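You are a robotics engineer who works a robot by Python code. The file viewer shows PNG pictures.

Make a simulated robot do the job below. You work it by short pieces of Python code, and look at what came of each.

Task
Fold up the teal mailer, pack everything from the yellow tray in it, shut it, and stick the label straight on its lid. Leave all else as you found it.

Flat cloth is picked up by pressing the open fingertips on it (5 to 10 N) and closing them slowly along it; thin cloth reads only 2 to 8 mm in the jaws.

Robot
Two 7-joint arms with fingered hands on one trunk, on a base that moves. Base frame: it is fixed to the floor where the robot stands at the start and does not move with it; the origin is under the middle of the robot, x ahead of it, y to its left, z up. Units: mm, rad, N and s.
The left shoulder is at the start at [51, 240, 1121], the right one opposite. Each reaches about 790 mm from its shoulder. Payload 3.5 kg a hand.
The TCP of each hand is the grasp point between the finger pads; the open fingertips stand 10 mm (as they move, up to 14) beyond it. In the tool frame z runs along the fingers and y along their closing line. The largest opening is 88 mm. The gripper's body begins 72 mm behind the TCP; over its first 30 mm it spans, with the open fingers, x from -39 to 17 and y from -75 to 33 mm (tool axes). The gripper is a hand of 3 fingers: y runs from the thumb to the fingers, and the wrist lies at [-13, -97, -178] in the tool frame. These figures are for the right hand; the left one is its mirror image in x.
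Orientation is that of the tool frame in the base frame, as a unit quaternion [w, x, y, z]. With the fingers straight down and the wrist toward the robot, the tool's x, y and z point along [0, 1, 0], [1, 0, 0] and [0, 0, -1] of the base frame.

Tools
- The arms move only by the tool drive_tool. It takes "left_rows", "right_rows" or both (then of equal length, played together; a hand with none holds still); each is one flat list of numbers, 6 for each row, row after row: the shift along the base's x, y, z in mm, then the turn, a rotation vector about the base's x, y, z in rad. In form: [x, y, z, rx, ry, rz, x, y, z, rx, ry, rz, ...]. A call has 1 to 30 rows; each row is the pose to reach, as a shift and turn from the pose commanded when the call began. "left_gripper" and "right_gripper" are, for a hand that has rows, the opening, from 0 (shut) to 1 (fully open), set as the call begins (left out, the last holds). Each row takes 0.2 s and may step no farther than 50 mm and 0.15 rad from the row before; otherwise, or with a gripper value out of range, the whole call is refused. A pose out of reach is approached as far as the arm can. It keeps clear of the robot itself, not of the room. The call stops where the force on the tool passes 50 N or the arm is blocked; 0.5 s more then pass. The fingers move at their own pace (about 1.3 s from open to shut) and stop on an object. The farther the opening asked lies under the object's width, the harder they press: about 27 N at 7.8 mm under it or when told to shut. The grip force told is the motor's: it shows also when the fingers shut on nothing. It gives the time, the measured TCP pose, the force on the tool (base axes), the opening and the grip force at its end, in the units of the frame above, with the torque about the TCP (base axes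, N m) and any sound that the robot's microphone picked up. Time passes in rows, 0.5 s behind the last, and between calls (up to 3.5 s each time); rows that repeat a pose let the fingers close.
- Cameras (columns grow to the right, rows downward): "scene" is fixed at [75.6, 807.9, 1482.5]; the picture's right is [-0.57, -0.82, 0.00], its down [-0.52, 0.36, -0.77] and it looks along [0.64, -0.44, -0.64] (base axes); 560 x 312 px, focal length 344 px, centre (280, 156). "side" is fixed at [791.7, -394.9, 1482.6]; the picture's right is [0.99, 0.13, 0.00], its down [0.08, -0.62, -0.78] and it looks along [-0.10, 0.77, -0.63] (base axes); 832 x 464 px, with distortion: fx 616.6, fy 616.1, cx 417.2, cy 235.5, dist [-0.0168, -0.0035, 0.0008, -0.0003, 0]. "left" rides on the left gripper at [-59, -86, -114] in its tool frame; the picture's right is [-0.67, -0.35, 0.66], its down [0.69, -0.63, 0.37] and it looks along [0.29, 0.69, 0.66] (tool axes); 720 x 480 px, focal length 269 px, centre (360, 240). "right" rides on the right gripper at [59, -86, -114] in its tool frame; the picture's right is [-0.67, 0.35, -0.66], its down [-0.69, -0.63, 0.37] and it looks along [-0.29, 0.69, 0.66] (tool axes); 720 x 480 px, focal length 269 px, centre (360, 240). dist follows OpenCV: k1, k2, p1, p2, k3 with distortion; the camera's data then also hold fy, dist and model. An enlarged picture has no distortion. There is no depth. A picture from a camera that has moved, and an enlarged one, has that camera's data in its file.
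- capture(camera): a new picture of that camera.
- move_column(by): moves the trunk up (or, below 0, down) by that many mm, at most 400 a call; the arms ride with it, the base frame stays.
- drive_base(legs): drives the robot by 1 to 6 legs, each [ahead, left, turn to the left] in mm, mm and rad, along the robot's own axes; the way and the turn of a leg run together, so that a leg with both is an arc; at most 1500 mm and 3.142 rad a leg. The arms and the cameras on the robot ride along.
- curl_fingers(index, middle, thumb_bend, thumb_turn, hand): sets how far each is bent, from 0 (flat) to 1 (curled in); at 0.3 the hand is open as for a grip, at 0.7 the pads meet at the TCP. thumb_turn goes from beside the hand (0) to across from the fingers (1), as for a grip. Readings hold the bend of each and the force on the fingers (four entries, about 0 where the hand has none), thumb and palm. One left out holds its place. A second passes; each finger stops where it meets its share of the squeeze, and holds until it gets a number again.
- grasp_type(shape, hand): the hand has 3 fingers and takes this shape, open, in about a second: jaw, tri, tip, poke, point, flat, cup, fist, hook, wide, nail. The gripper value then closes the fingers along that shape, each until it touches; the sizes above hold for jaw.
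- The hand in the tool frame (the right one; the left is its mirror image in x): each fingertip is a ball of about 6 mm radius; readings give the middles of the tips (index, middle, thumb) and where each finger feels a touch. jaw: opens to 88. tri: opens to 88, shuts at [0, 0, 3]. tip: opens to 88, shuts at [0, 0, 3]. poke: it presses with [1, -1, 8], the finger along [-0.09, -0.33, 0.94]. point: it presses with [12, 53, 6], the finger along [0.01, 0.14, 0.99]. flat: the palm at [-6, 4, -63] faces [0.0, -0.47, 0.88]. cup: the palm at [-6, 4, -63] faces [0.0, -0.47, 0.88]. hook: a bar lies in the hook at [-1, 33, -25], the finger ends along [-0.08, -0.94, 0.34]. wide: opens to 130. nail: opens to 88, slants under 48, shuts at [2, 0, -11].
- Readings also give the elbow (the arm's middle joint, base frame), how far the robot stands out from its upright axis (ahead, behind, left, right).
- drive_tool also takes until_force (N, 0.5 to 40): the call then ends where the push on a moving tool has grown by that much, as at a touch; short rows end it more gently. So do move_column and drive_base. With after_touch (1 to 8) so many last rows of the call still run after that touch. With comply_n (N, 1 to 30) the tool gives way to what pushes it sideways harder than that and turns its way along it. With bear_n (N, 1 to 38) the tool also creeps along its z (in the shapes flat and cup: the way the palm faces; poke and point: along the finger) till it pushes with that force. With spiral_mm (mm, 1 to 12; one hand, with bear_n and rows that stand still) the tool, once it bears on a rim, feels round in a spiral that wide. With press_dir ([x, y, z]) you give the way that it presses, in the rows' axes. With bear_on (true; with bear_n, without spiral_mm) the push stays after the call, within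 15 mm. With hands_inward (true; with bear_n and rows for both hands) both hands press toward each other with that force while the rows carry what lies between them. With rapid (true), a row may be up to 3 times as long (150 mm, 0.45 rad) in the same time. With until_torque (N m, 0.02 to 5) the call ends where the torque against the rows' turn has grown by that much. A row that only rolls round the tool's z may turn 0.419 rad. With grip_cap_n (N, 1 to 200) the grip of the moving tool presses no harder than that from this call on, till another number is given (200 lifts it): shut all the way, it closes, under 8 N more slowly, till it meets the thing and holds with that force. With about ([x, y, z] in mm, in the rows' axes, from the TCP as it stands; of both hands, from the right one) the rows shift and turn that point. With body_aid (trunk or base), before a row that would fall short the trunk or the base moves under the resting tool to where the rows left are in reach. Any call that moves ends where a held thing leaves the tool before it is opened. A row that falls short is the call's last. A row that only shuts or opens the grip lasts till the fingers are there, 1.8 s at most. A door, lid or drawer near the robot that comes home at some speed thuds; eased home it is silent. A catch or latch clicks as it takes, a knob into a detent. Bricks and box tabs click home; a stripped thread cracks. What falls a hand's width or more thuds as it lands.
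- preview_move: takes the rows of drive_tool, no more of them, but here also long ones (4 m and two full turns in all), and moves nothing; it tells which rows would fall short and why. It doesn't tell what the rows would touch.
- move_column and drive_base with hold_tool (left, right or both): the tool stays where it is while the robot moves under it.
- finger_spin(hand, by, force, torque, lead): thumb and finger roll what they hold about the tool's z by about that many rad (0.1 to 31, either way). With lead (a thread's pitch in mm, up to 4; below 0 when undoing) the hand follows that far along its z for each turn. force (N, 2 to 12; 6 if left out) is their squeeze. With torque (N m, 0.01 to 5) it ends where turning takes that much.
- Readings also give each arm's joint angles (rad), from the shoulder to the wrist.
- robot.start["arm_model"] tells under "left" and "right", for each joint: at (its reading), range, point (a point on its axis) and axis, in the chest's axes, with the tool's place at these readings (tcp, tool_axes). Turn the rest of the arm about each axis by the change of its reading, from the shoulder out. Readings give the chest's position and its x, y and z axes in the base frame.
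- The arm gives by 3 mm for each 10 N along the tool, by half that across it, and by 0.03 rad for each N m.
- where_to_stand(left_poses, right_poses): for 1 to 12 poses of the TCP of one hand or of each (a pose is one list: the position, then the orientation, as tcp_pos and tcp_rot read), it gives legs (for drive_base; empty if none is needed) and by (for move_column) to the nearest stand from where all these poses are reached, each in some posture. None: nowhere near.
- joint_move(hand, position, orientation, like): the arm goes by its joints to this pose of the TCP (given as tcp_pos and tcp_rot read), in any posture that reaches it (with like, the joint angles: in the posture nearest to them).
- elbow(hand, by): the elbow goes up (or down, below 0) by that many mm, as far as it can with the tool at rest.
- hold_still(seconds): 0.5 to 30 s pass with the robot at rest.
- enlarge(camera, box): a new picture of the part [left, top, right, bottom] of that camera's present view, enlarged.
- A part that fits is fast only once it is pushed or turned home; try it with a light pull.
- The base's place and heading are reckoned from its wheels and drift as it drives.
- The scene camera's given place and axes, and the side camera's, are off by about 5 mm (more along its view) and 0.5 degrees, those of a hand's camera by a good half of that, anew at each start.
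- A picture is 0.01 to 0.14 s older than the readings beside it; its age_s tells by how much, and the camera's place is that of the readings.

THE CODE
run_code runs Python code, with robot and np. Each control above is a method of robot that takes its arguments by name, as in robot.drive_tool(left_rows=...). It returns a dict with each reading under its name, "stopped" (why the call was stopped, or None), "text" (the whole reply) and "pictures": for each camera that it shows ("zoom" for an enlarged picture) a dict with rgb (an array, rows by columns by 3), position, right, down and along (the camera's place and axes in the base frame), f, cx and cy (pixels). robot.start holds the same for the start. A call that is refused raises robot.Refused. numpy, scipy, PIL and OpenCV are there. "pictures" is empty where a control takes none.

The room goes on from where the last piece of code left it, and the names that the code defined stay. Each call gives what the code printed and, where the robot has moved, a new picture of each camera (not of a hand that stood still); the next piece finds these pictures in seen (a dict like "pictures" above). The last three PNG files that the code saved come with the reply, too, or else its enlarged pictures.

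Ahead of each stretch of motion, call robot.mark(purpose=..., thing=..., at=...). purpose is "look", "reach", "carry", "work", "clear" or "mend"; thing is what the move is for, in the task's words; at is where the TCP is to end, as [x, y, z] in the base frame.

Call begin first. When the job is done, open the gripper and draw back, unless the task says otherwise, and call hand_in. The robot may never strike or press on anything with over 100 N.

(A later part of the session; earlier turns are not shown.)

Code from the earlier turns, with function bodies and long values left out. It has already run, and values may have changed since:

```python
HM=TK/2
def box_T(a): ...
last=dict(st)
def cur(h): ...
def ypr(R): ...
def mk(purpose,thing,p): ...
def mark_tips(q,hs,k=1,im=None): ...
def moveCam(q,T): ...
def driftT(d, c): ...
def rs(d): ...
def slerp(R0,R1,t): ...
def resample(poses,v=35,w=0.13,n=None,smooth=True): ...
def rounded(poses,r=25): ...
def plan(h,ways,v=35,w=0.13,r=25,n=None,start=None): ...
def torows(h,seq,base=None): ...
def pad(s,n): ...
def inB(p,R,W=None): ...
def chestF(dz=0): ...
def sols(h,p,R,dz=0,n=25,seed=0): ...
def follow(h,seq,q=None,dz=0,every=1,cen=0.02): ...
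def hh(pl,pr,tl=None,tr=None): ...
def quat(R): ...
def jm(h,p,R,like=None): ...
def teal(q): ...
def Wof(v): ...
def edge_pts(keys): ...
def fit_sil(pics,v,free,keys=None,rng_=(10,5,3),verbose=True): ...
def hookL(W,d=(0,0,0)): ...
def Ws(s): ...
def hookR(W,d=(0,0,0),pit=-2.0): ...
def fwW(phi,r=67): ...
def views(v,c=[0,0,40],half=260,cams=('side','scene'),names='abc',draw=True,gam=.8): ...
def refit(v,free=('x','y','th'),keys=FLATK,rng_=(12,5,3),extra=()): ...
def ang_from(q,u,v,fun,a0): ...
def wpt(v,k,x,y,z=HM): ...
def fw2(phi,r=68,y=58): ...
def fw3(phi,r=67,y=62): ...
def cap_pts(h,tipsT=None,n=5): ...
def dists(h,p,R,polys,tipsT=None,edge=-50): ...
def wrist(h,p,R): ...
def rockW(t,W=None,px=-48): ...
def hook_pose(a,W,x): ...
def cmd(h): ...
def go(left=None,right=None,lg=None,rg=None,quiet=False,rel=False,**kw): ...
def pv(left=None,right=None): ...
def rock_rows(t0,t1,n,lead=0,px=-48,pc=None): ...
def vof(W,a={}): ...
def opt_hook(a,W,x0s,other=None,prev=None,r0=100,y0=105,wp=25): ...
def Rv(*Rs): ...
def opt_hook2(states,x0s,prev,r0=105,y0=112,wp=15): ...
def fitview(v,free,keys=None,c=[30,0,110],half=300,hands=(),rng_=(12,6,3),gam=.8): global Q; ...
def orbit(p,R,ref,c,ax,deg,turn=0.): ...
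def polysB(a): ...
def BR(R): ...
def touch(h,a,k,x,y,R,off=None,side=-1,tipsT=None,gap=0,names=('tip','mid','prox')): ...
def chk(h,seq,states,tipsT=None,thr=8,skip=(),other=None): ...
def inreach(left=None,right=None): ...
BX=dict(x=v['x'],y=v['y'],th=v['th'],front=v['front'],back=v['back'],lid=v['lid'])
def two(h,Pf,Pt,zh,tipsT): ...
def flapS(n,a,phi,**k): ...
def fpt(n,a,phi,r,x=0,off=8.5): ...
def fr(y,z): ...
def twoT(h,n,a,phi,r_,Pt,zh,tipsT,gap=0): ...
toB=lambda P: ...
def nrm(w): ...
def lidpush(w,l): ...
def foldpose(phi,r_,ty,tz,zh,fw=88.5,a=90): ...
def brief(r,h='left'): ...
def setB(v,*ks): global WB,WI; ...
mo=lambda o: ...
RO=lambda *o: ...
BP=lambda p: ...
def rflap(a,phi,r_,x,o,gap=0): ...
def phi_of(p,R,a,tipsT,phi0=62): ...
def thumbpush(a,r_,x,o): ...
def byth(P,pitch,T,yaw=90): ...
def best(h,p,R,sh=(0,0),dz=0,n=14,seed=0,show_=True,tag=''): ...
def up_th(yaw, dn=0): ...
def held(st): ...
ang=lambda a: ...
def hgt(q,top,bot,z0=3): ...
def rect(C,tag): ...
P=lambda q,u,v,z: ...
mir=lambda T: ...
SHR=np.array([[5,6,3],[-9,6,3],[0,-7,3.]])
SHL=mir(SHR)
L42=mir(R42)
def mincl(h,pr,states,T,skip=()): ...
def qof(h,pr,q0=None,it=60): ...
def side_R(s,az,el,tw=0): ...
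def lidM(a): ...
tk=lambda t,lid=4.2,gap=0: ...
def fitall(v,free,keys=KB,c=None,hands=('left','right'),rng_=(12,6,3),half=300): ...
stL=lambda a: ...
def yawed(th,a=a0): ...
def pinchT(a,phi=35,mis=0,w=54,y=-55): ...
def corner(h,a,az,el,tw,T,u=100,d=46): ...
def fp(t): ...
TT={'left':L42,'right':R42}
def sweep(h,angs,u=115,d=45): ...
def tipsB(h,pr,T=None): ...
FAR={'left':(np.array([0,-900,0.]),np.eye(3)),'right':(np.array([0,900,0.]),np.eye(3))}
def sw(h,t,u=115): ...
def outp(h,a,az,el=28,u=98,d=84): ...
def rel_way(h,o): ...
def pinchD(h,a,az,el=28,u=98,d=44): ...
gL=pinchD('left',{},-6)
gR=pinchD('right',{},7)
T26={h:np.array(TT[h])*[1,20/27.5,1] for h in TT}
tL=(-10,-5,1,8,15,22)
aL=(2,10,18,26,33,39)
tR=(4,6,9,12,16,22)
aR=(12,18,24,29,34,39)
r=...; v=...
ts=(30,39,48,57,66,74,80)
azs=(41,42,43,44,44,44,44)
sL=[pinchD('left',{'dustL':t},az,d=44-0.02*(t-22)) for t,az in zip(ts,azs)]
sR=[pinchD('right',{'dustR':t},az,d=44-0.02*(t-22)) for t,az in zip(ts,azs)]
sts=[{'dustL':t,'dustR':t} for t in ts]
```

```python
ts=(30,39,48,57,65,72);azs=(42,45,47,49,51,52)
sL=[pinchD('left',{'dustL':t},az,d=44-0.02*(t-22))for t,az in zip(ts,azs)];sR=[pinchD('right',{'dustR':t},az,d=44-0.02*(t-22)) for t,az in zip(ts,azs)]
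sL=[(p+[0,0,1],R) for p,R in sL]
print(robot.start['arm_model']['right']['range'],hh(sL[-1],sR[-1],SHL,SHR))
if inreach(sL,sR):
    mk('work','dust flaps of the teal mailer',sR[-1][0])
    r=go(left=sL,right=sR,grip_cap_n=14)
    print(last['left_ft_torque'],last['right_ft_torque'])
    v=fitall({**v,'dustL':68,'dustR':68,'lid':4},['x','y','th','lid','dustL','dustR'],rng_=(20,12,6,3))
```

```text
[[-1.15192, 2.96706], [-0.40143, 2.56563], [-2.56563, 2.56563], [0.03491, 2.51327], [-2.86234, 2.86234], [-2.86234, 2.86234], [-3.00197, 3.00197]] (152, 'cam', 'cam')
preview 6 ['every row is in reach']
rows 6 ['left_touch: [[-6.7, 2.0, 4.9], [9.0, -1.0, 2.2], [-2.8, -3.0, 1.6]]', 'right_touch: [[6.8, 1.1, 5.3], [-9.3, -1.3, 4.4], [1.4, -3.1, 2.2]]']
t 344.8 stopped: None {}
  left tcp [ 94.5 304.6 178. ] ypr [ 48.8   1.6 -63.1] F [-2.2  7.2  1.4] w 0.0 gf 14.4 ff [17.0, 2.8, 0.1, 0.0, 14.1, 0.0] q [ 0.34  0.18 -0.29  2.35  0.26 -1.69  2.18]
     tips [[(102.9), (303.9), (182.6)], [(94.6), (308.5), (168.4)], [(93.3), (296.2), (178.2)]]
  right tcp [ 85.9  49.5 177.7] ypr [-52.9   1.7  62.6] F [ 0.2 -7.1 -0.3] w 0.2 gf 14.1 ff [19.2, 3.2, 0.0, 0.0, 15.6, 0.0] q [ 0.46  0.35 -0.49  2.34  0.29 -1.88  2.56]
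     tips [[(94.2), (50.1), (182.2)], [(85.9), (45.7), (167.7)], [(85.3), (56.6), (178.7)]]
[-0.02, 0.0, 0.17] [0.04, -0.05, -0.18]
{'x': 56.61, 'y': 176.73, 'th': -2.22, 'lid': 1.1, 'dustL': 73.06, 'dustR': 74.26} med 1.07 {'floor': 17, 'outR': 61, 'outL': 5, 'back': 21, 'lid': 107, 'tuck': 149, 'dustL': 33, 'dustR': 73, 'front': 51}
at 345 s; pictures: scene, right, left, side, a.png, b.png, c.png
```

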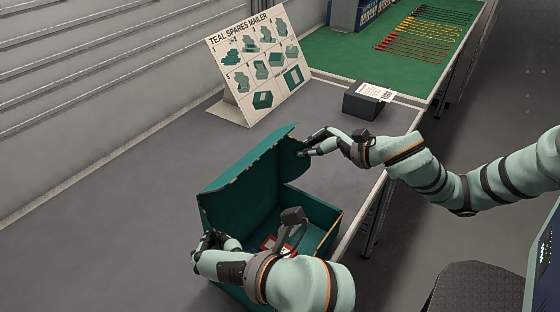

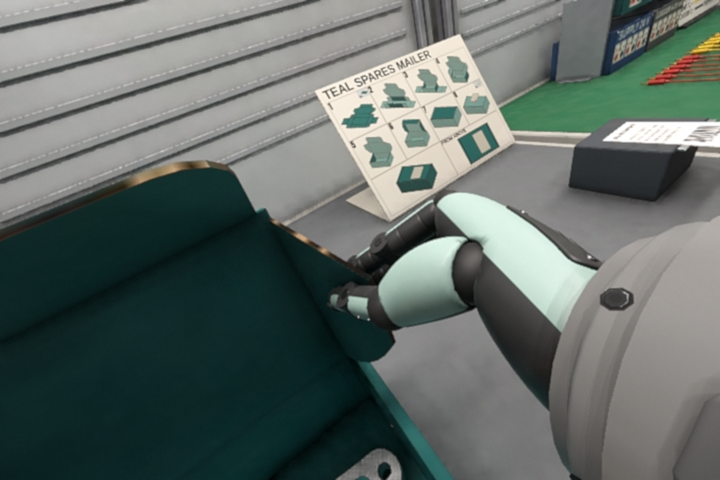

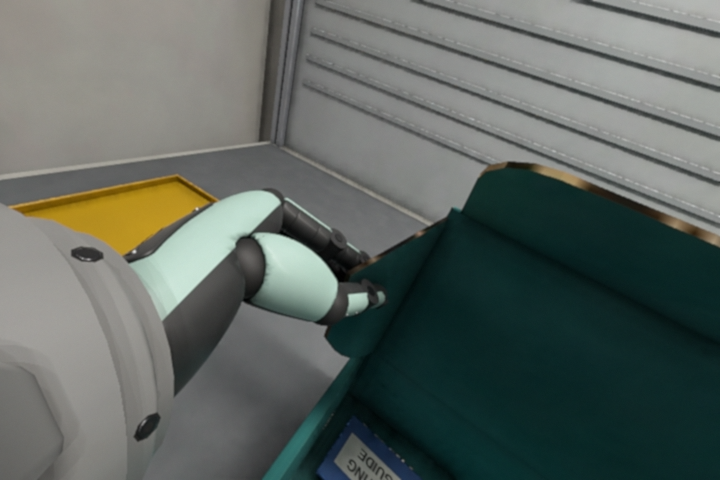

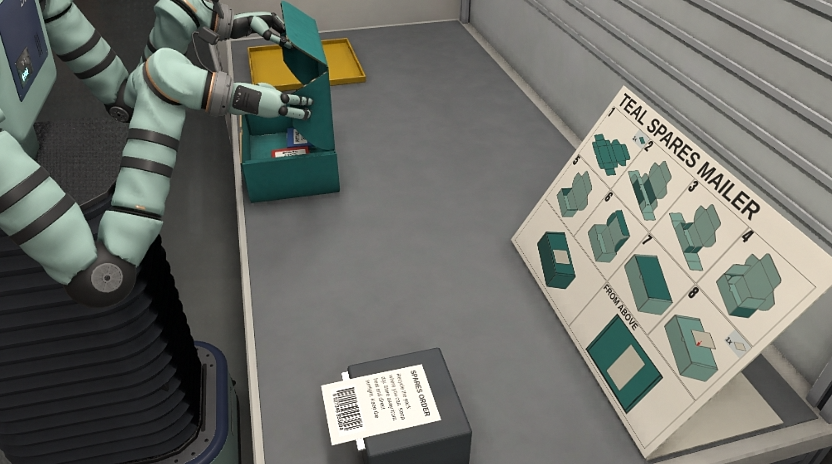

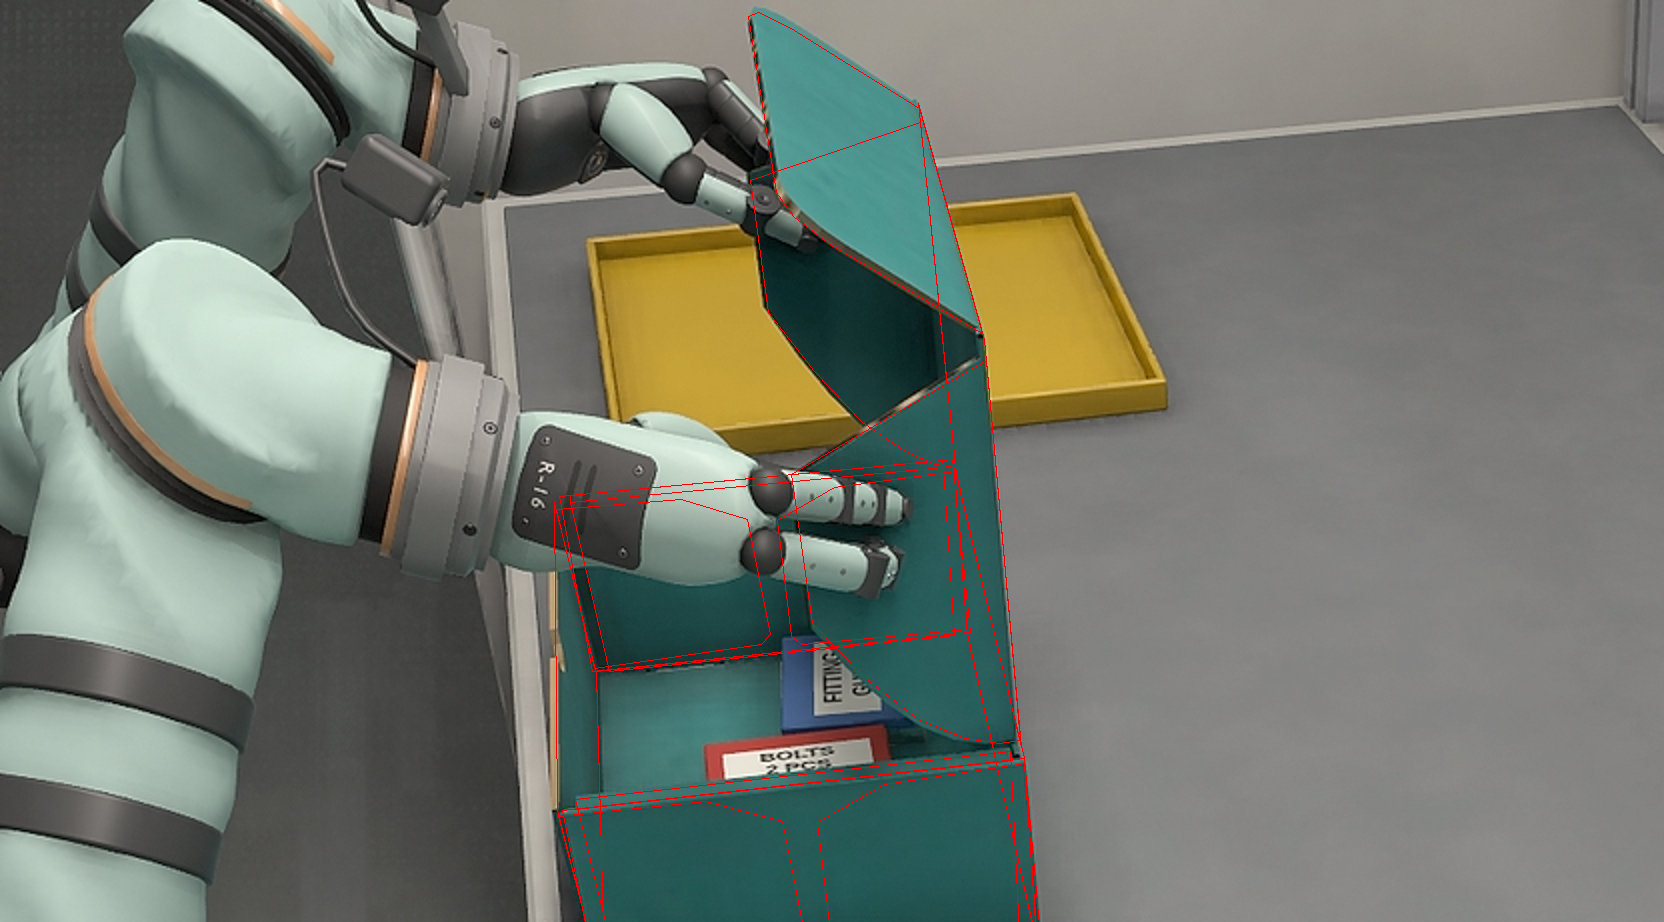

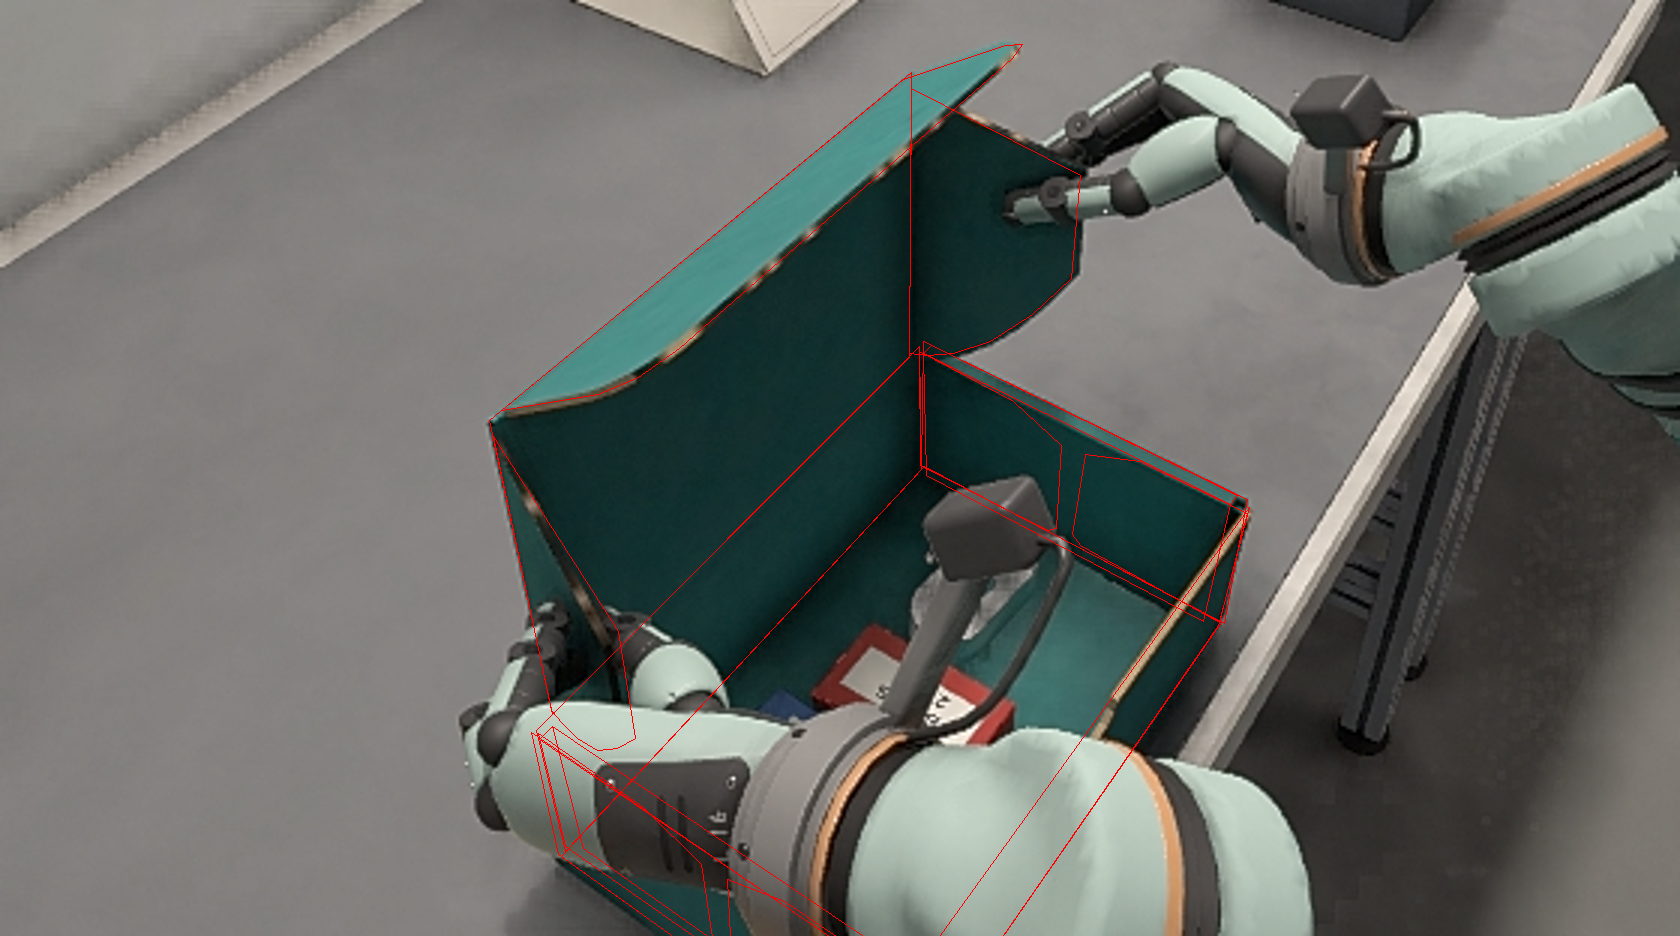

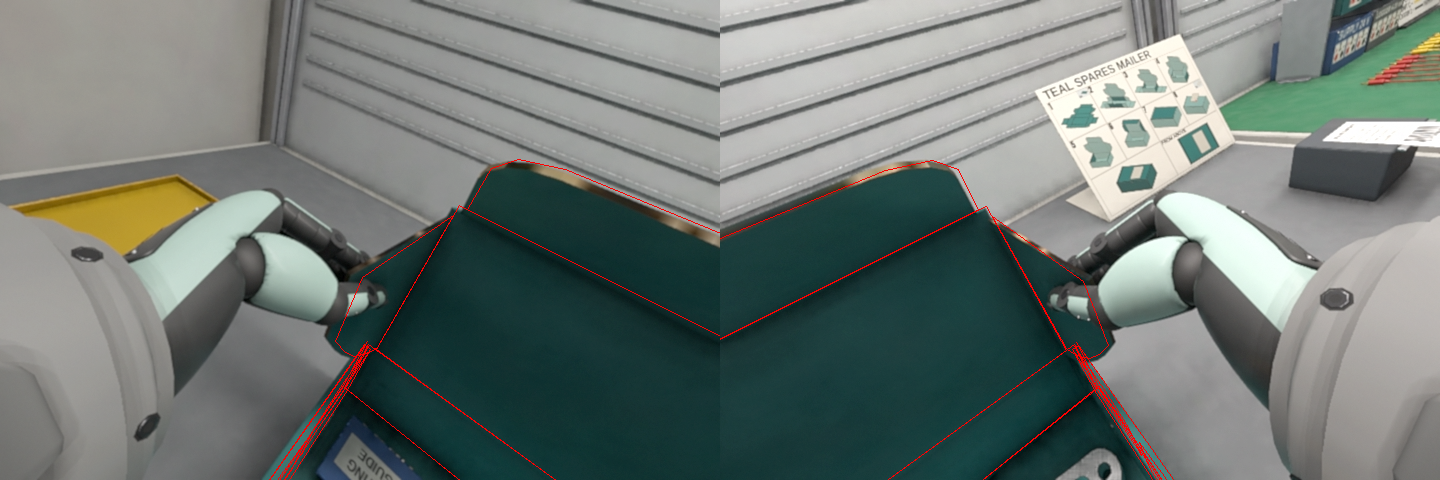

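```python
v.update(x=56.2,y=177.8,th=-2.3,lid=1.8,dustL=70,dustR=71);setB(v,'lid','dustL','dustR')
def thumb_at(h,xyz,az,el=30):
    s=1 if h=='left' else -1;R=BR(side_R(s,az,el,0));return BP([xyz[0],s*xyz[1],xyz[2]])-R@TT[h][2],R
def loop(h):
    n='dustL' if h=='left' else 'dustR'
    w=[pinchD(h,{n:54},46,28,100,50),thumb_at(h,(-2,146,183),36,28),thumb_at(h,(14,180,188),22,29),thumb_at(h,(48,191,192),8),thumb_at(h,(70,171,193),-4)]
    return resample(rounded([cur(h)]+w,16),v=20,w=.125)
sL=loop('left');sR=loop('right');print(len(sL),len(sR))
for h,s in(('left',sL),('right',sR)):
    for pr in s: print(h,tipsB(h,pr)[[0,2]].round().tolist(),ypr(pr[1]),[mincl(h,pr,[{'dustL':t,'dustR':t,'lid':2}],TT[h]) for t in(30,42,54)])
print(inreach(sL,sR))
```

```text
8 8
left [[55.0, 158.0, 184.0], [14.0, 121.0, 179.0]] [ 42.1   1.1 -62.5] [(-3.7, 'dustL:tip1'), (8.4, 'dustL:tip1'), (18.8, 'dustL:ttip')]
left [[48.0, 171.0, 186.0], [3.0, 140.0, 182.0]] [ 35.7   0.4 -62.1] [(-1.2, 'dustL:tip0'), (12.6, 'dustL:tip0'), (12.2, 'dustL:ttip')]
left [[52.0, 183.0, 189.0], [4.0, 157.0, 185.0]] [ 28.9   0.1 -61.7] [(9.6, 'dustL:tip0'), (18.8, 'dustL:ttip'), (10.5, 'dustL:ttip')]
left [[64.0, 193.0, 191.0], [12.0, 173.0, 187.0]] [ 21.8   0.1 -61.2] [(21.8, 'dustL:ttip'), (13.8, 'dustL:ttip'), (16.3, 'dustL:ttip')]
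left [[79.0, 197.0, 193.0], [26.0, 184.0, 189.0]] [ 14.8   0.1 -60.7] [(13.3, 'dustL:ttip'), (14.7, 'dustL:ttip'), (25.1, 'dustL:ttip')]
left [[97.0, 194.0, 195.0], [43.0, 188.0, 191.0]] [  7.7   0.  -60.2] [(10.0, 'dustL:ttip'), (20.8, 'dustL:ttip'), (99, '')]
left [[112.0, 182.0, 196.0], [57.0, 182.0, 192.0]] [  0.6   0.  -60. ] [(11.4, 'dustL:ttip'), (25.6, 'dustL:ttip'), (99, '')]
left [[125.0, 164.0, 197.0], [70.0, 171.0, 193.0]] [ -6.3   0.  -60. ] [(16.4, 'dustL:ttip'), (27.5, 'dustL:ttip'), (99, '')]
right [[55.0, -159.0, 184.0], [14.0, -122.0, 179.0]] [-46.4   1.1  62.5] [(-3.5, 'dustR:tip1'), (8.7, 'dustR:tip1'), (18.5, 'dustR:ttip')]
right [[48.0, -172.0, 186.0], [3.0, -140.0, 182.0]] [-40.1   0.3  62.1] [(-1.0, 'dustR:tip0'), (12.9, 'dustR:tip0'), (12.0, 'dustR:ttip')]
right [[53.0, -184.0, 189.0], [4.0, -158.0, 185.0]] [-33.3   0.1  61.6] [(10.1, 'dustR:tip0'), (18.6, 'dustR:ttip'), (10.5, 'dustR:ttip')]
right [[64.0, -193.0, 191.0], [13.0, -174.0, 187.0]] [-26.3   0.1  61.1] [(21.6, 'dustR:ttip'), (13.8, 'dustR:ttip'), (16.6, 'dustR:ttip')]
right [[80.0, -197.0, 193.0], [26.0, -184.0, 189.0]] [-19.2   0.1  60.6] [(13.1, 'dustR:ttip'), (14.8, 'dustR:ttip'), (25.3, 'dustR:ttip')]
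right [[97.0, -194.0, 195.0], [43.0, -188.0, 191.0]] [-12.2   0.   60.2] [(10.0, 'dustR:ttip'), (20.9, 'dustR:ttip'), (99, '')]
right [[112.0, -182.0, 196.0], [57.0, -182.0, 192.0]] [-5.2  0.  60. ] [(11.4, 'dustR:ttip'), (25.6, 'dustR:ttip'), (99, '')]
right [[125.0, -164.0, 197.0], [70.0, -171.0, 193.0]] [ 1.7  0.  60. ] [(16.4, 'dustR:ttip'), (27.5, 'dustR:ttip'), (99, '')]
preview 8 ['every row is in reach']
True
at 345 s; pictures: scene, side
```

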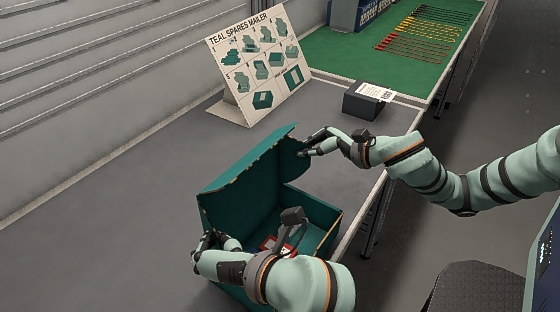

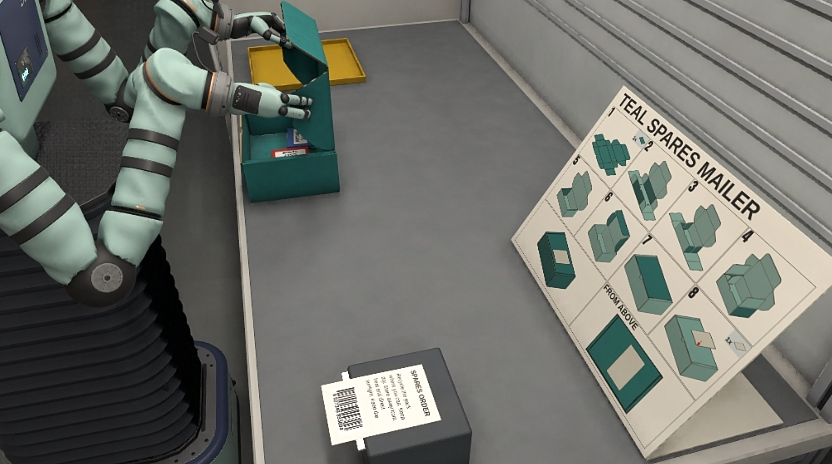

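```python
def loop(h):
    n='dustL' if h=='left' else 'dustR'
    a=[pinchD(h,{n:65},51,28,98,43.5),pinchD(h,{n:56},49,28,98,44.5)]
    w=[pinchD(h,{n:51},44,28,100,54),thumb_at(h,(-1,148,183),35,28),thumb_at(h,(14,180,188),22,29),thumb_at(h,(46,191,192),8),thumb_at(h,(66,170,193),-4)]
    return a+resample(rounded([a[-1]]+w,16),v=20,w=.125)
sL=loop('left');sR=loop('right')
mk('reach','dust flaps of the teal mailer',sR[-1][0])
r=go(left=sL,right=sR,lg=0.48,rg=0.325,grip_cap_n=200)
v=fitall({**v,'dustL':42,'dustR':42},['x','y','th','lid','dustL','dustR'],rng_=(20,12,6,3))
v=fitall(v,['x','y','th','lid','tuck','dustL','dustR','back'],rng_=(6,3))
```

```text
rows 10 []
t 347.6 stopped: None {}
  left tcp [157.  342.5 194.2] ypr [ -6.4  -0.1 -59.8] F [ 0.3 -0.  -0.5] w 41.9 gf 0.0 ff [0.0, 0.0, 0.0, 0.0, 0.1, 0.1] q [ 0.65  0.74 -0.11  1.66  1.82 -1.26  1.  ]
     tips [[(183.4), (334.1), (196.9)], [(183.2), (341.5), (185.0)], [(129.3), (342.9), (193.0)]]
  right tcp [144.    3.3 193.9] ypr [ 1.1 -0.8 59.9] F [ 0.3 -0.2 -0.2] w 41.9 gf 0.0 ff [0.0, 0.1, 0.0, 0.0, 0.0, 0.0] q [ 0.7   0.99 -0.41  1.76  1.8  -0.88  1.05]
     tips [[(170.9), (9.6), (196.3)], [(170.4), (2.0), (183.7)], [(115.8), (4.5), (192.8)]]
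{'x': 56.95, 'y': 179.04, 'th': -2.16, 'lid': 3.7, 'dustL': 34.59, 'dustR': 35.3} med 1.08 {'floor': 61, 'outR': 100, 'outL': 71, 'back': 71, 'lid': 173, 'tuck': 186, 'dustL': 79, 'dustR': 73, 'front': 39}
{'x': 57.2, 'y': 179.0, 'th': -2.18, 'lid': 3.4, 'tuck': 52.34, 'dustL': 34.38, 'dustR': 34.9, 'back': 89.33} med 1.01 {'floor': 61, 'outR': 97, 'outL': 71, 'back': 71, 'lid': 173, 'tuck': 184, 'dustL': 78, 'dustR': 73, 'front': 38}
at 348 s; pictures: scene, right, left, side, a.png, b.png, c.png
```

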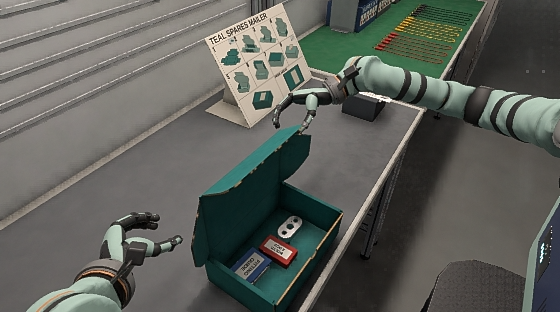

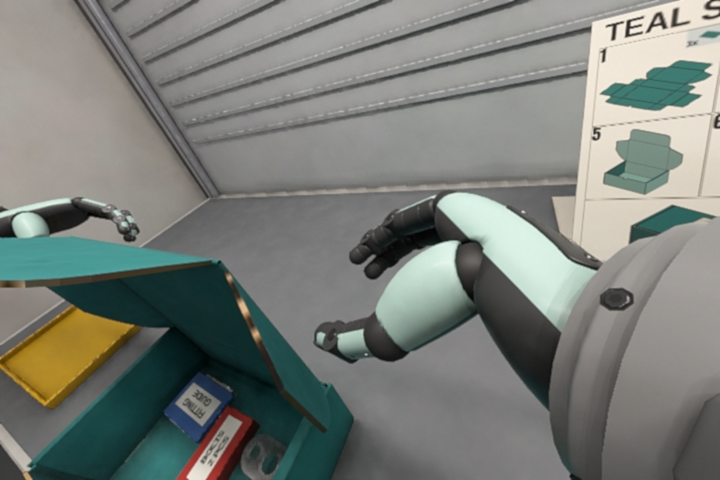

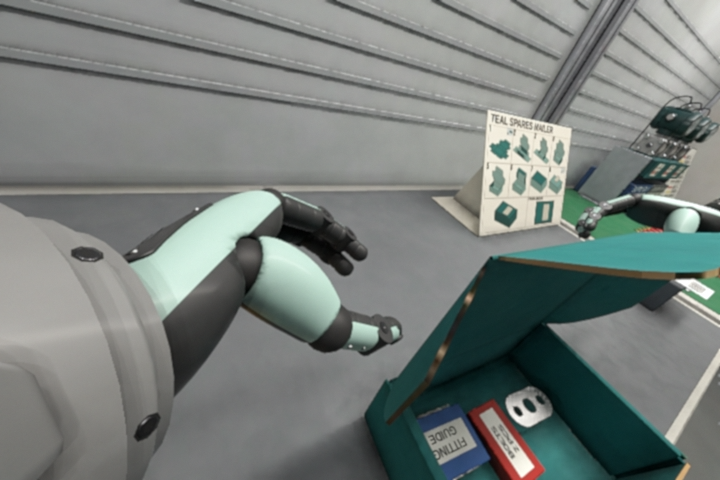

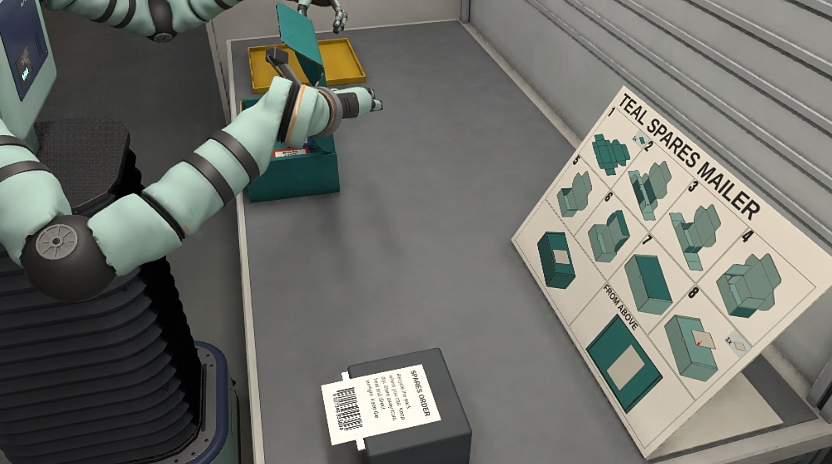

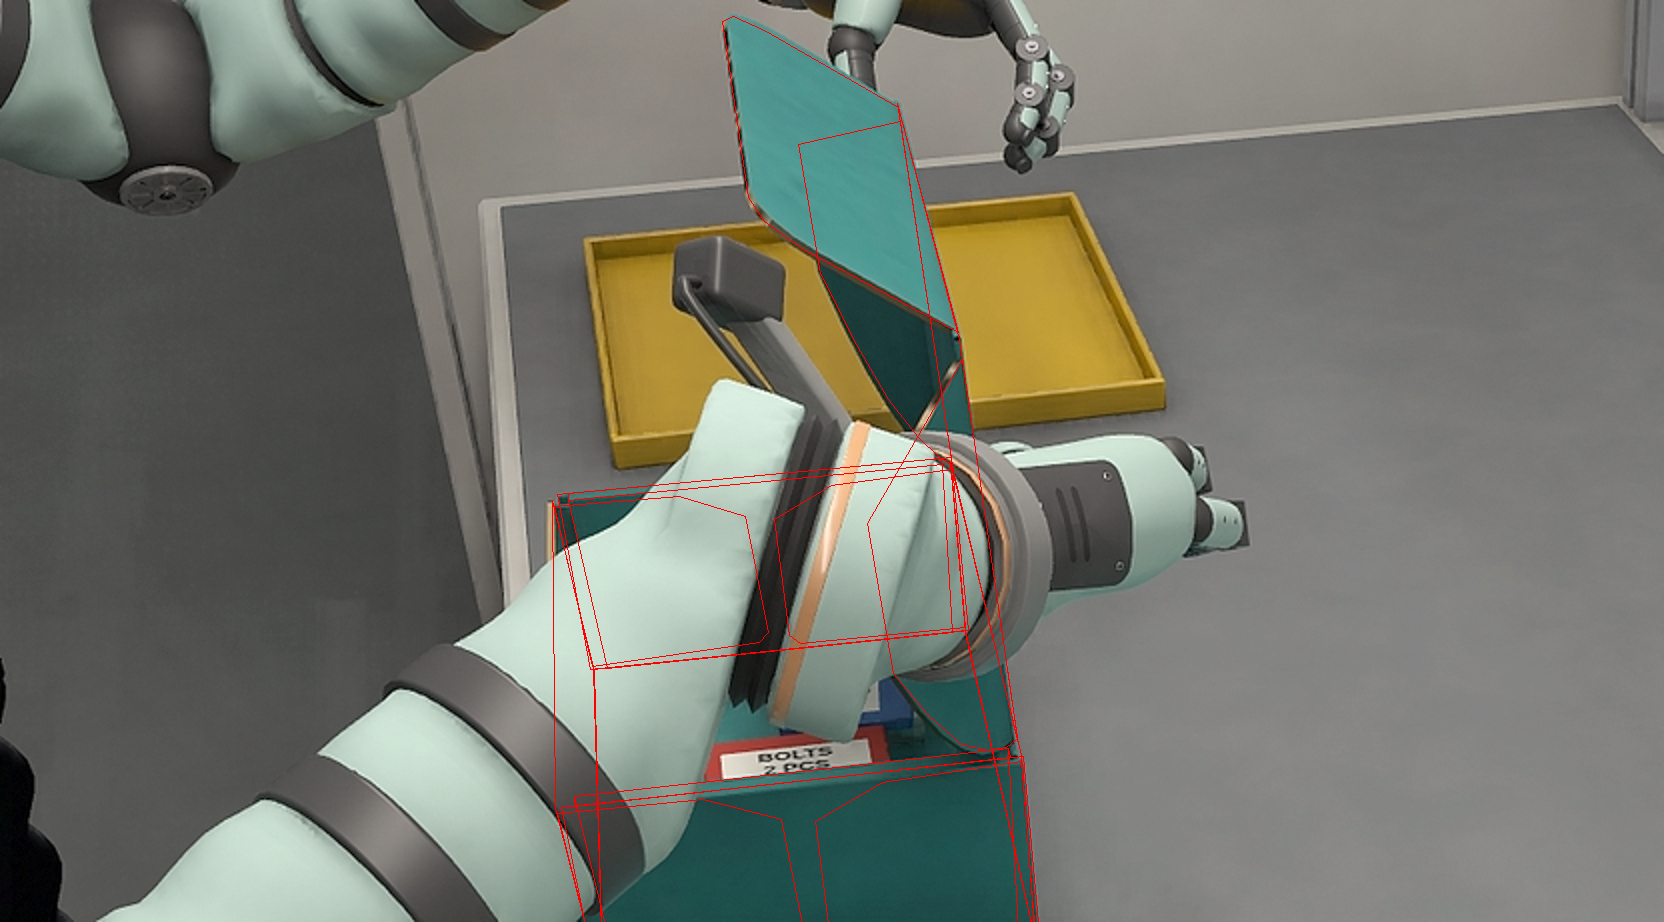

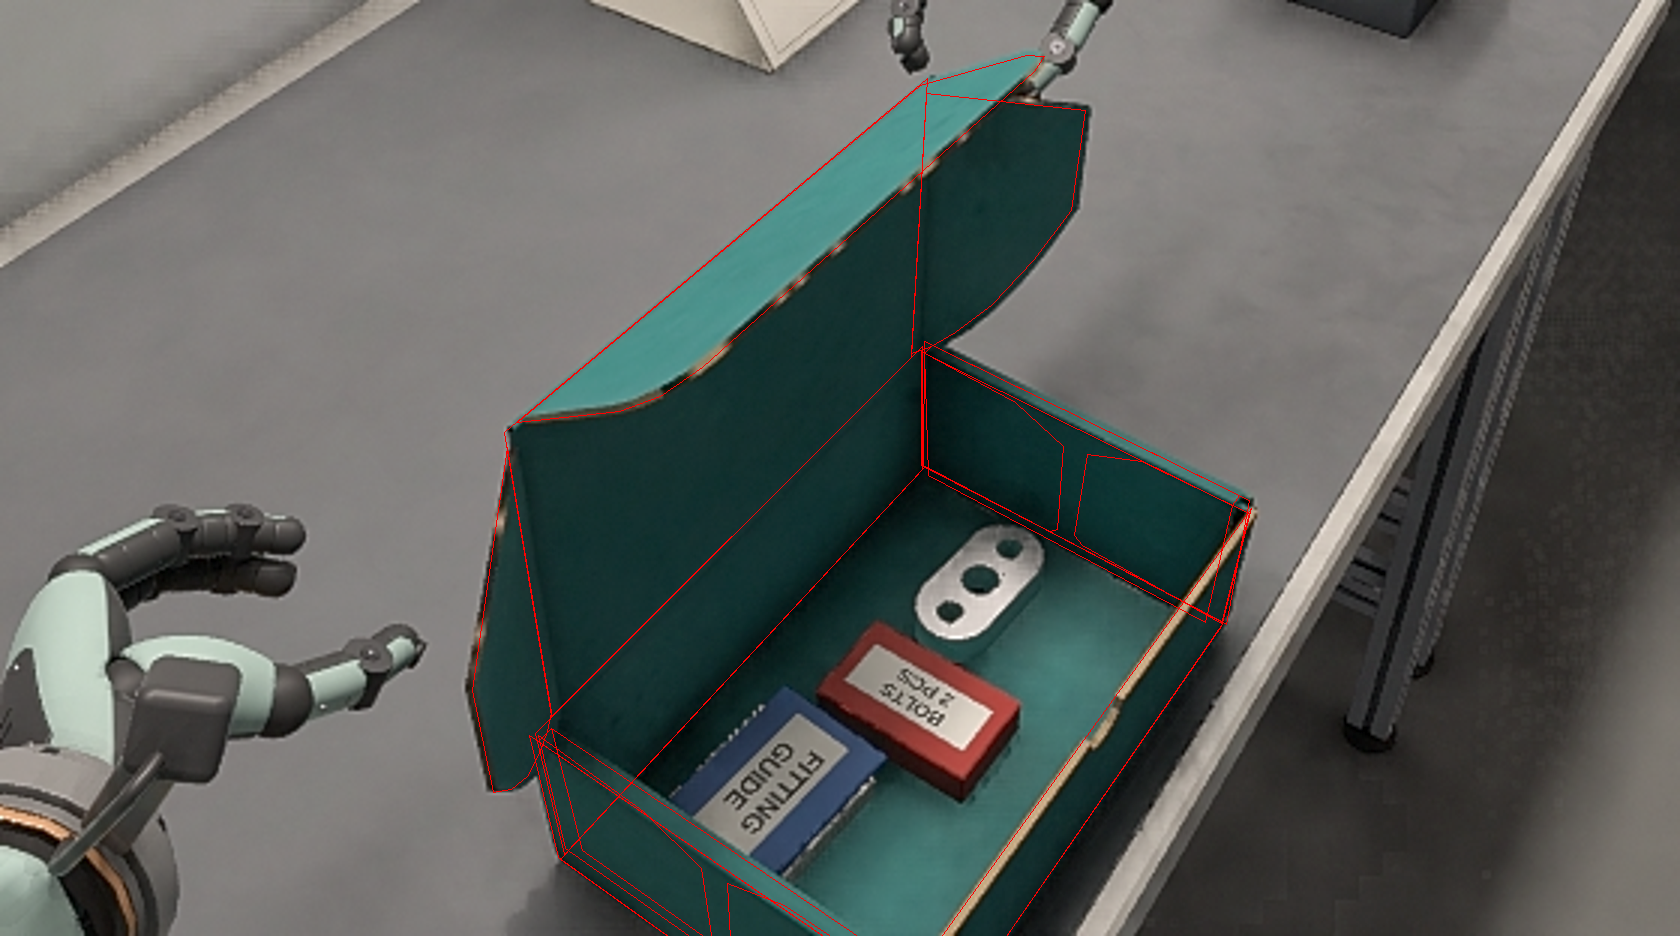

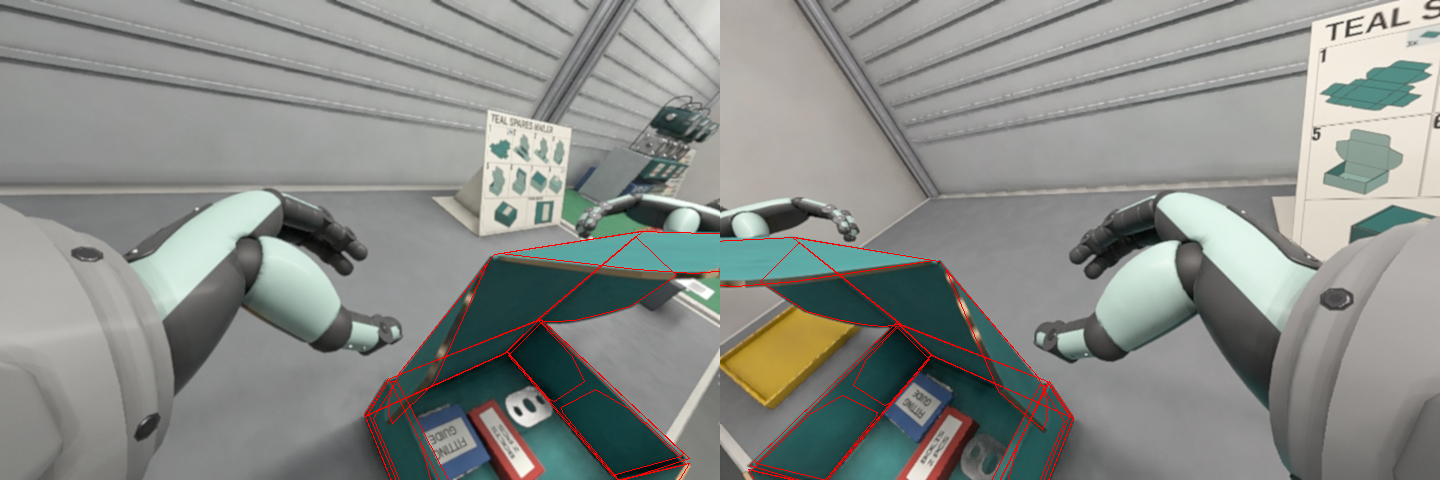

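```python
v.update(x=56.8,y=178.7,th=-2.2);setB(v,'lid','dustL','dustR','back','tuck')
TT['right']=R42=np.array([[5,27,2.9],[-9,27,3.2],[0,-28,2.]])
def corner(h,a,az,el,tw,T,u=100,d=46):
    s,n=(1,'L') if h=='left' else (-1,'R');R=lidM(a)[:3,:3]@lidM({'lid':0,'back':90})[:3,:3].T@BR(side_R(s,az,el,tw))
    return touch(h,a,'dust'+n,155+u,s*(110+d),R,off=T[2],side=-1,tipsT=T,names=('ttip','thumb'))
def sw(h,t,u=112):
    a={'dustL':t,'dustR':t,'lid':3}
    d=np.interp(t,[35,65,82,100],[53,45,42,41])
    return corner(h,a,np.interp(t,[30,100],[-6,-15]),30,0,TT[h],u,d),a
angs=[33,43,53,63,73,83,92,100]
SL=[sw('left',t)[0] for t in angs];SR=[sw('right',t)[0] for t in angs];ST=[sw('left',t)[1] for t in angs]
chk('left',SL,ST,L42,8,other=FAR['left'])
for pr in SL: print(tipsB('left',pr).round().tolist())
def low(h,e,u,t=99,d=44.5,az=-15,el=30):
    a={'dustL':t,'dustR':t,'back':90,'lid':90-e};return corner(h,a,az,el,0,TT[h],u,d),a
for h in('left','right'):
    L=[low(h,e,u,t) for e,u,t in((80,110,100),(70,106,100),(60,102,99),(50,98,97),(40,94,93),(33,91,90))]
    chk(h,[l[0] for l in L],[l[1] for l in L],TT[h],8,other=FAR[h]);follow(h,[l[0] for l in L])
    for l in L: print(tipsB(h,l[0]).round().tolist())
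```

```text
0 [142. 333. 193.] [-12.6   4.6 -59.7] {'dustL:ttip': -0.1, 'dustL:thumb': 2.1} 
1 [135. 327. 192.] [-13.8   4.6 -59.6] {'dustL:ttip': -0.1, 'dustL:thumb': 4.8} 
2 [130. 319. 192.] [-15.1   4.5 -59.6] {'dustL:ttip': -0.1, 'dustL:thumb': 7.2} 
3 [126. 311. 192.] [-16.3   4.5 -59.5] {'dustL:ttip': -0.1} 
4 [124. 303. 192.] [-17.6   4.5 -59.5] {'dustL:ttip': -0.1, 'lid:tip0': 7.9, 'dustL:tip0': 7.9} 
5 [122. 295. 192.] [-18.9   4.5 -59.4] {'dustL:ttip': -0.1, 'lid:tip0': 4.7, 'dustL:tip0': 4.8, 'lid:tip1': 7.0, 'dustL:tip1': 7.0} 
6 [120. 288. 192.] [-20.    4.4 -59.4] {'dustL:ttip': -0.1, 'lid:tip0': 3.3, 'lid:tip1': 4.9, 'dustL:tip1': 5.2, 'dustL:tip0': 6.8} 
7 [120. 282. 192.] [-21.    4.4 -59.3] {'dustL:ttip': -0.1, 'lid:tip0': 2.8, 'lid:tip1': 4.6, 'dustL:tip1': 7.9} 
[[106.0, 150.0, 197.0], [107.0, 156.0, 184.0], [52.0, 159.0, 190.0]]
[[99.0, 142.0, 196.0], [100.0, 149.0, 184.0], [45.0, 153.0, 190.0]]
[[94.0, 134.0, 196.0], [95.0, 141.0, 184.0], [40.0, 146.0, 190.0]]
[[90.0, 125.0, 196.0], [92.0, 132.0, 184.0], [37.0, 138.0, 190.0]]
[[87.0, 117.0, 196.0], [89.0, 123.0, 184.0], [34.0, 131.0, 190.0]]
[[85.0, 108.0, 196.0], [87.0, 115.0, 183.0], [33.0, 124.0, 190.0]]
[[84.0, 101.0, 196.0], [86.0, 107.0, 183.0], [32.0, 117.0, 190.0]]
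[[84.0, 94.0, 196.0], [86.0, 100.0, 183.0], [32.0, 111.0, 190.0]]
0 [101. 282. 186.] [-32.1  17.5 -56.1] {'lid:tip0': -0.6, 'dustL:ttip': -0.1, 'lid:tip1': 1.1, 'dustL:tip1': 5.9} 
1 [ 84. 283. 174.] [-43.1  31.2 -50.3] {'lid:tip0': -0.6, 'dustL:ttip': -0.1, 'lid:tip1': 1.1, 'dustL:tip1': 5.9} 
2 [ 71. 284. 160.] [-50.7  41.5 -43.3] {'lid:tip0': -0.6, 'dustL:ttip': -0.1, 'lid:tip1': 1.1, 'dustL:tip1': 5.3} 
3 [ 61. 286. 144.] [-55.8  49.7 -35.5] {'lid:tip0': -0.5, 'dustL:ttip': -0.1, 'lid:tip1': 1.2, 'dustL:tip1': 4.2, 'dustL:tip0': 7.8} 
4 [ 54. 289. 127.] [-59.3  56.3 -27.2] {'lid:tip0': -0.2, 'dustL:ttip': -0.1, 'lid:tip1': 1.5, 'dustL:tip1': 2.7, 'dustL:tip0': 5.7} 
5 [ 52. 292. 115.] [-61.   60.4 -21.3] {'dustL:ttip': -0.1, 'lid:tip0': 0.2, 'lid:tip1': 1.9, 'dustL:tip1': 2.2, 'brL:ttip': 2.4} 
   0 [ 0.56  0.63 -0.12  1.83  1.8  -1.24  0.82] m 0.68 err 0 elb [-191.  566.  121.]
   1 [ 0.45  0.57 -0.07  1.92  1.74 -1.16  0.62] m 0.59 err 0 elb [-221.  558.   96.]
   2 [ 0.34  0.5  -0.04  1.97  1.74 -1.08  0.35] m 0.55 err 0 elb [-251.  546.   74.]
   3 [ 0.25  0.42 -0.01  1.97  1.8  -1.04  0.04] m 0.54 err 0 elb [-279.  529.   56.]
   4 [ 0.18  0.33  0.04  1.94  1.92 -1.05 -0.3 ] m 0.58 err 0 elb [-301.  506.   42.]
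   5 [ 0.16  0.25  0.08  1.89  2.01 -1.12 -0.51] m 0.62 err 0 elb [-311.  486.   34.]
[[64.0, 93.0, 193.0], [68.0, 100.0, 181.0], [13.0, 111.0, 180.0]]
[[46.0, 93.0, 185.0], [52.0, 100.0, 174.0], [-2.0, 111.0, 164.0]]
[[30.0, 94.0, 175.0], [38.0, 101.0, 165.0], [-13.0, 111.0, 145.0]]
[[17.0, 96.0, 162.0], [26.0, 102.0, 154.0], [-21.0, 113.0, 125.0]]
[[7.0, 99.0, 148.0], [17.0, 105.0, 141.0], [-24.0, 116.0, 105.0]]
[[2.0, 101.0, 138.0], [13.0, 108.0, 132.0], [-24.0, 119.0, 92.0]]
0 [ 93.  72. 186.] [27.7 17.5 56.1] {'lid:tip0': -0.6, 'dustR:ttip': -0.1, 'lid:tip1': 1.1, 'dustR:tip1': 5.9} 
1 [ 76.  73. 174.] [38.7 31.2 50.3] {'lid:tip0': -0.6, 'dustR:ttip': -0.1, 'lid:tip1': 1.1, 'dustR:tip1': 5.9} 
2 [ 63.  73. 160.] [46.3 41.5 43.3] {'lid:tip0': -0.6, 'dustR:ttip': -0.1, 'lid:tip1': 1.1, 'dustR:tip1': 5.3} 
3 [ 52.  71. 144.] [51.4 49.7 35.5] {'lid:tip0': -0.5, 'dustR:ttip': -0.1, 'lid:tip1': 1.2, 'dustR:tip1': 4.2, 'dustR:tip0': 7.8} 
4 [ 46.  68. 127.] [54.9 56.3 27.2] {'lid:tip0': -0.2, 'dustR:ttip': -0.1, 'lid:tip1': 1.5, 'dustR:tip1': 2.7, 'dustR:tip0': 5.7} 
5 [ 43.  66. 115.] [56.6 60.4 21.3] {'dustR:ttip': -0.1, 'lid:tip0': 0.2, 'lid:tip1': 1.9, 'dustR:tip1': 2.2, 'brR:ttip': 2.4} 
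   0 [ 0.64  0.87 -0.42  1.91  1.69 -0.85  0.9 ] m 0.6 err 0 elb [-197. -272.  169.]
   1 [ 0.52  0.83 -0.37  2.    1.57 -0.74  0.74] m 0.52 err 0 elb [-224. -271.  145.]
   2 [ 0.41  0.79 -0.35  2.04  1.53 -0.62  0.48] m 0.47 err 0 elb [-252. -267.  123.]
   3 [ 0.3   0.73 -0.33  2.05  1.61 -0.52  0.11] m 0.47 err 0 elb [-278. -258.  103.]
   4 [ 0.19  0.55 -0.22  2.01  1.82 -0.62 -0.34] m 0.5 err 0 elb [-310. -219.   66.]
   5 [ 0.13  0.37 -0.11  1.96  1.93 -0.81 -0.58] m 0.55 err 0 elb [-328. -172.   41.]
[[64.0, -93.0, 193.0], [68.0, -100.0, 181.0], [13.0, -111.0, 180.0]]
[[46.0, -93.0, 185.0], [52.0, -100.0, 174.0], [-2.0, -111.0, 164.0]]
[[30.0, -94.0, 175.0], [38.0, -101.0, 165.0], [-13.0, -111.0, 145.0]]
[[17.0, -96.0, 162.0], [26.0, -102.0, 154.0], [-21.0, -113.0, 125.0]]
[[7.0, -99.0, 148.0], [17.0, -105.0, 141.0], [-24.0, -116.0, 105.0]]
[[2.0, -101.0, 138.0], [13.0, -108.0, 132.0], [-24.0, -118.0, 92.0]]
at 348 s; pictures: none, as the robot has not moved
```

```python
if inreach(SL,SR):
    mk('work','dust flaps of the teal mailer',SR[-1][0])
    r=go(left=SL,right=SR)
    print(tipsB('left',cur('left')).round(),tipsB('right',cur('right')).round())
    v=fitall({**v,'dustL':97,'dustR':97,'lid':4},['x','y','th','lid','dustL','dustR'],rng_=(20,12,6,3))
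```

```text
preview 8 ['every row is in reach']
rows 8 ['left_touch: [-, -, [-3.1, -29.9, 8.6]]', 'right_touch: [-, -, [1.7, -28.2, 8.4]]']
t 349.7 stopped: None {}
  left tcp [120.7 282.  192.1] ypr [-21.1   4.  -59.3] F [0.  2.9 1.1] w 42.8 gf 0.0 ff [0.0, 0.0, 0.0, 0.0, 2.7, 0.0] q [ 0.68  0.68 -0.19  1.72  1.88 -1.29  0.94]
     tips [[(144.8), (268.6), (195.8)], [(146.6), (275.9), (183.9)], [(93.4), (288.5), (190.6)]]
  right tcp [110.3  69.4 192.5] ypr [16.7  4.1 59.4] F [ 0.7 -3.  -0.5] w 42.0 gf 0.1 ff [0.0, 0.0, 0.0, 0.1, 2.6, 0.0] q [ 0.75  0.91 -0.47  1.82  1.84 -0.92  0.97]
     tips [[(135.3), (80.9), (196.0)], [(136.8), (73.3), (183.5)], [(83.0), (65.3), (189.3)]]
[[ 84.  94. 196.]
 [ 87. 100. 184.]
 [ 32. 112. 190.]] [[  82.  -95.  196.]
 [  84. -102.  184.]
 [  30. -113.  190.]]
{'x': 57.34, 'y': 178.08, 'th': -2.25, 'lid': 7.03, 'dustL': 97.19, 'dustR': 97.99} med 1.1 {'floor': 58, 'outR': 86, 'back': 73, 'lid': 175, 'tuck': 238, 'dustL': 77, 'dustR': 78, 'front': 69, 'outL': 57}
at 350 s; pictures: scene, right, left, side, a.png, b.png, c.png
```

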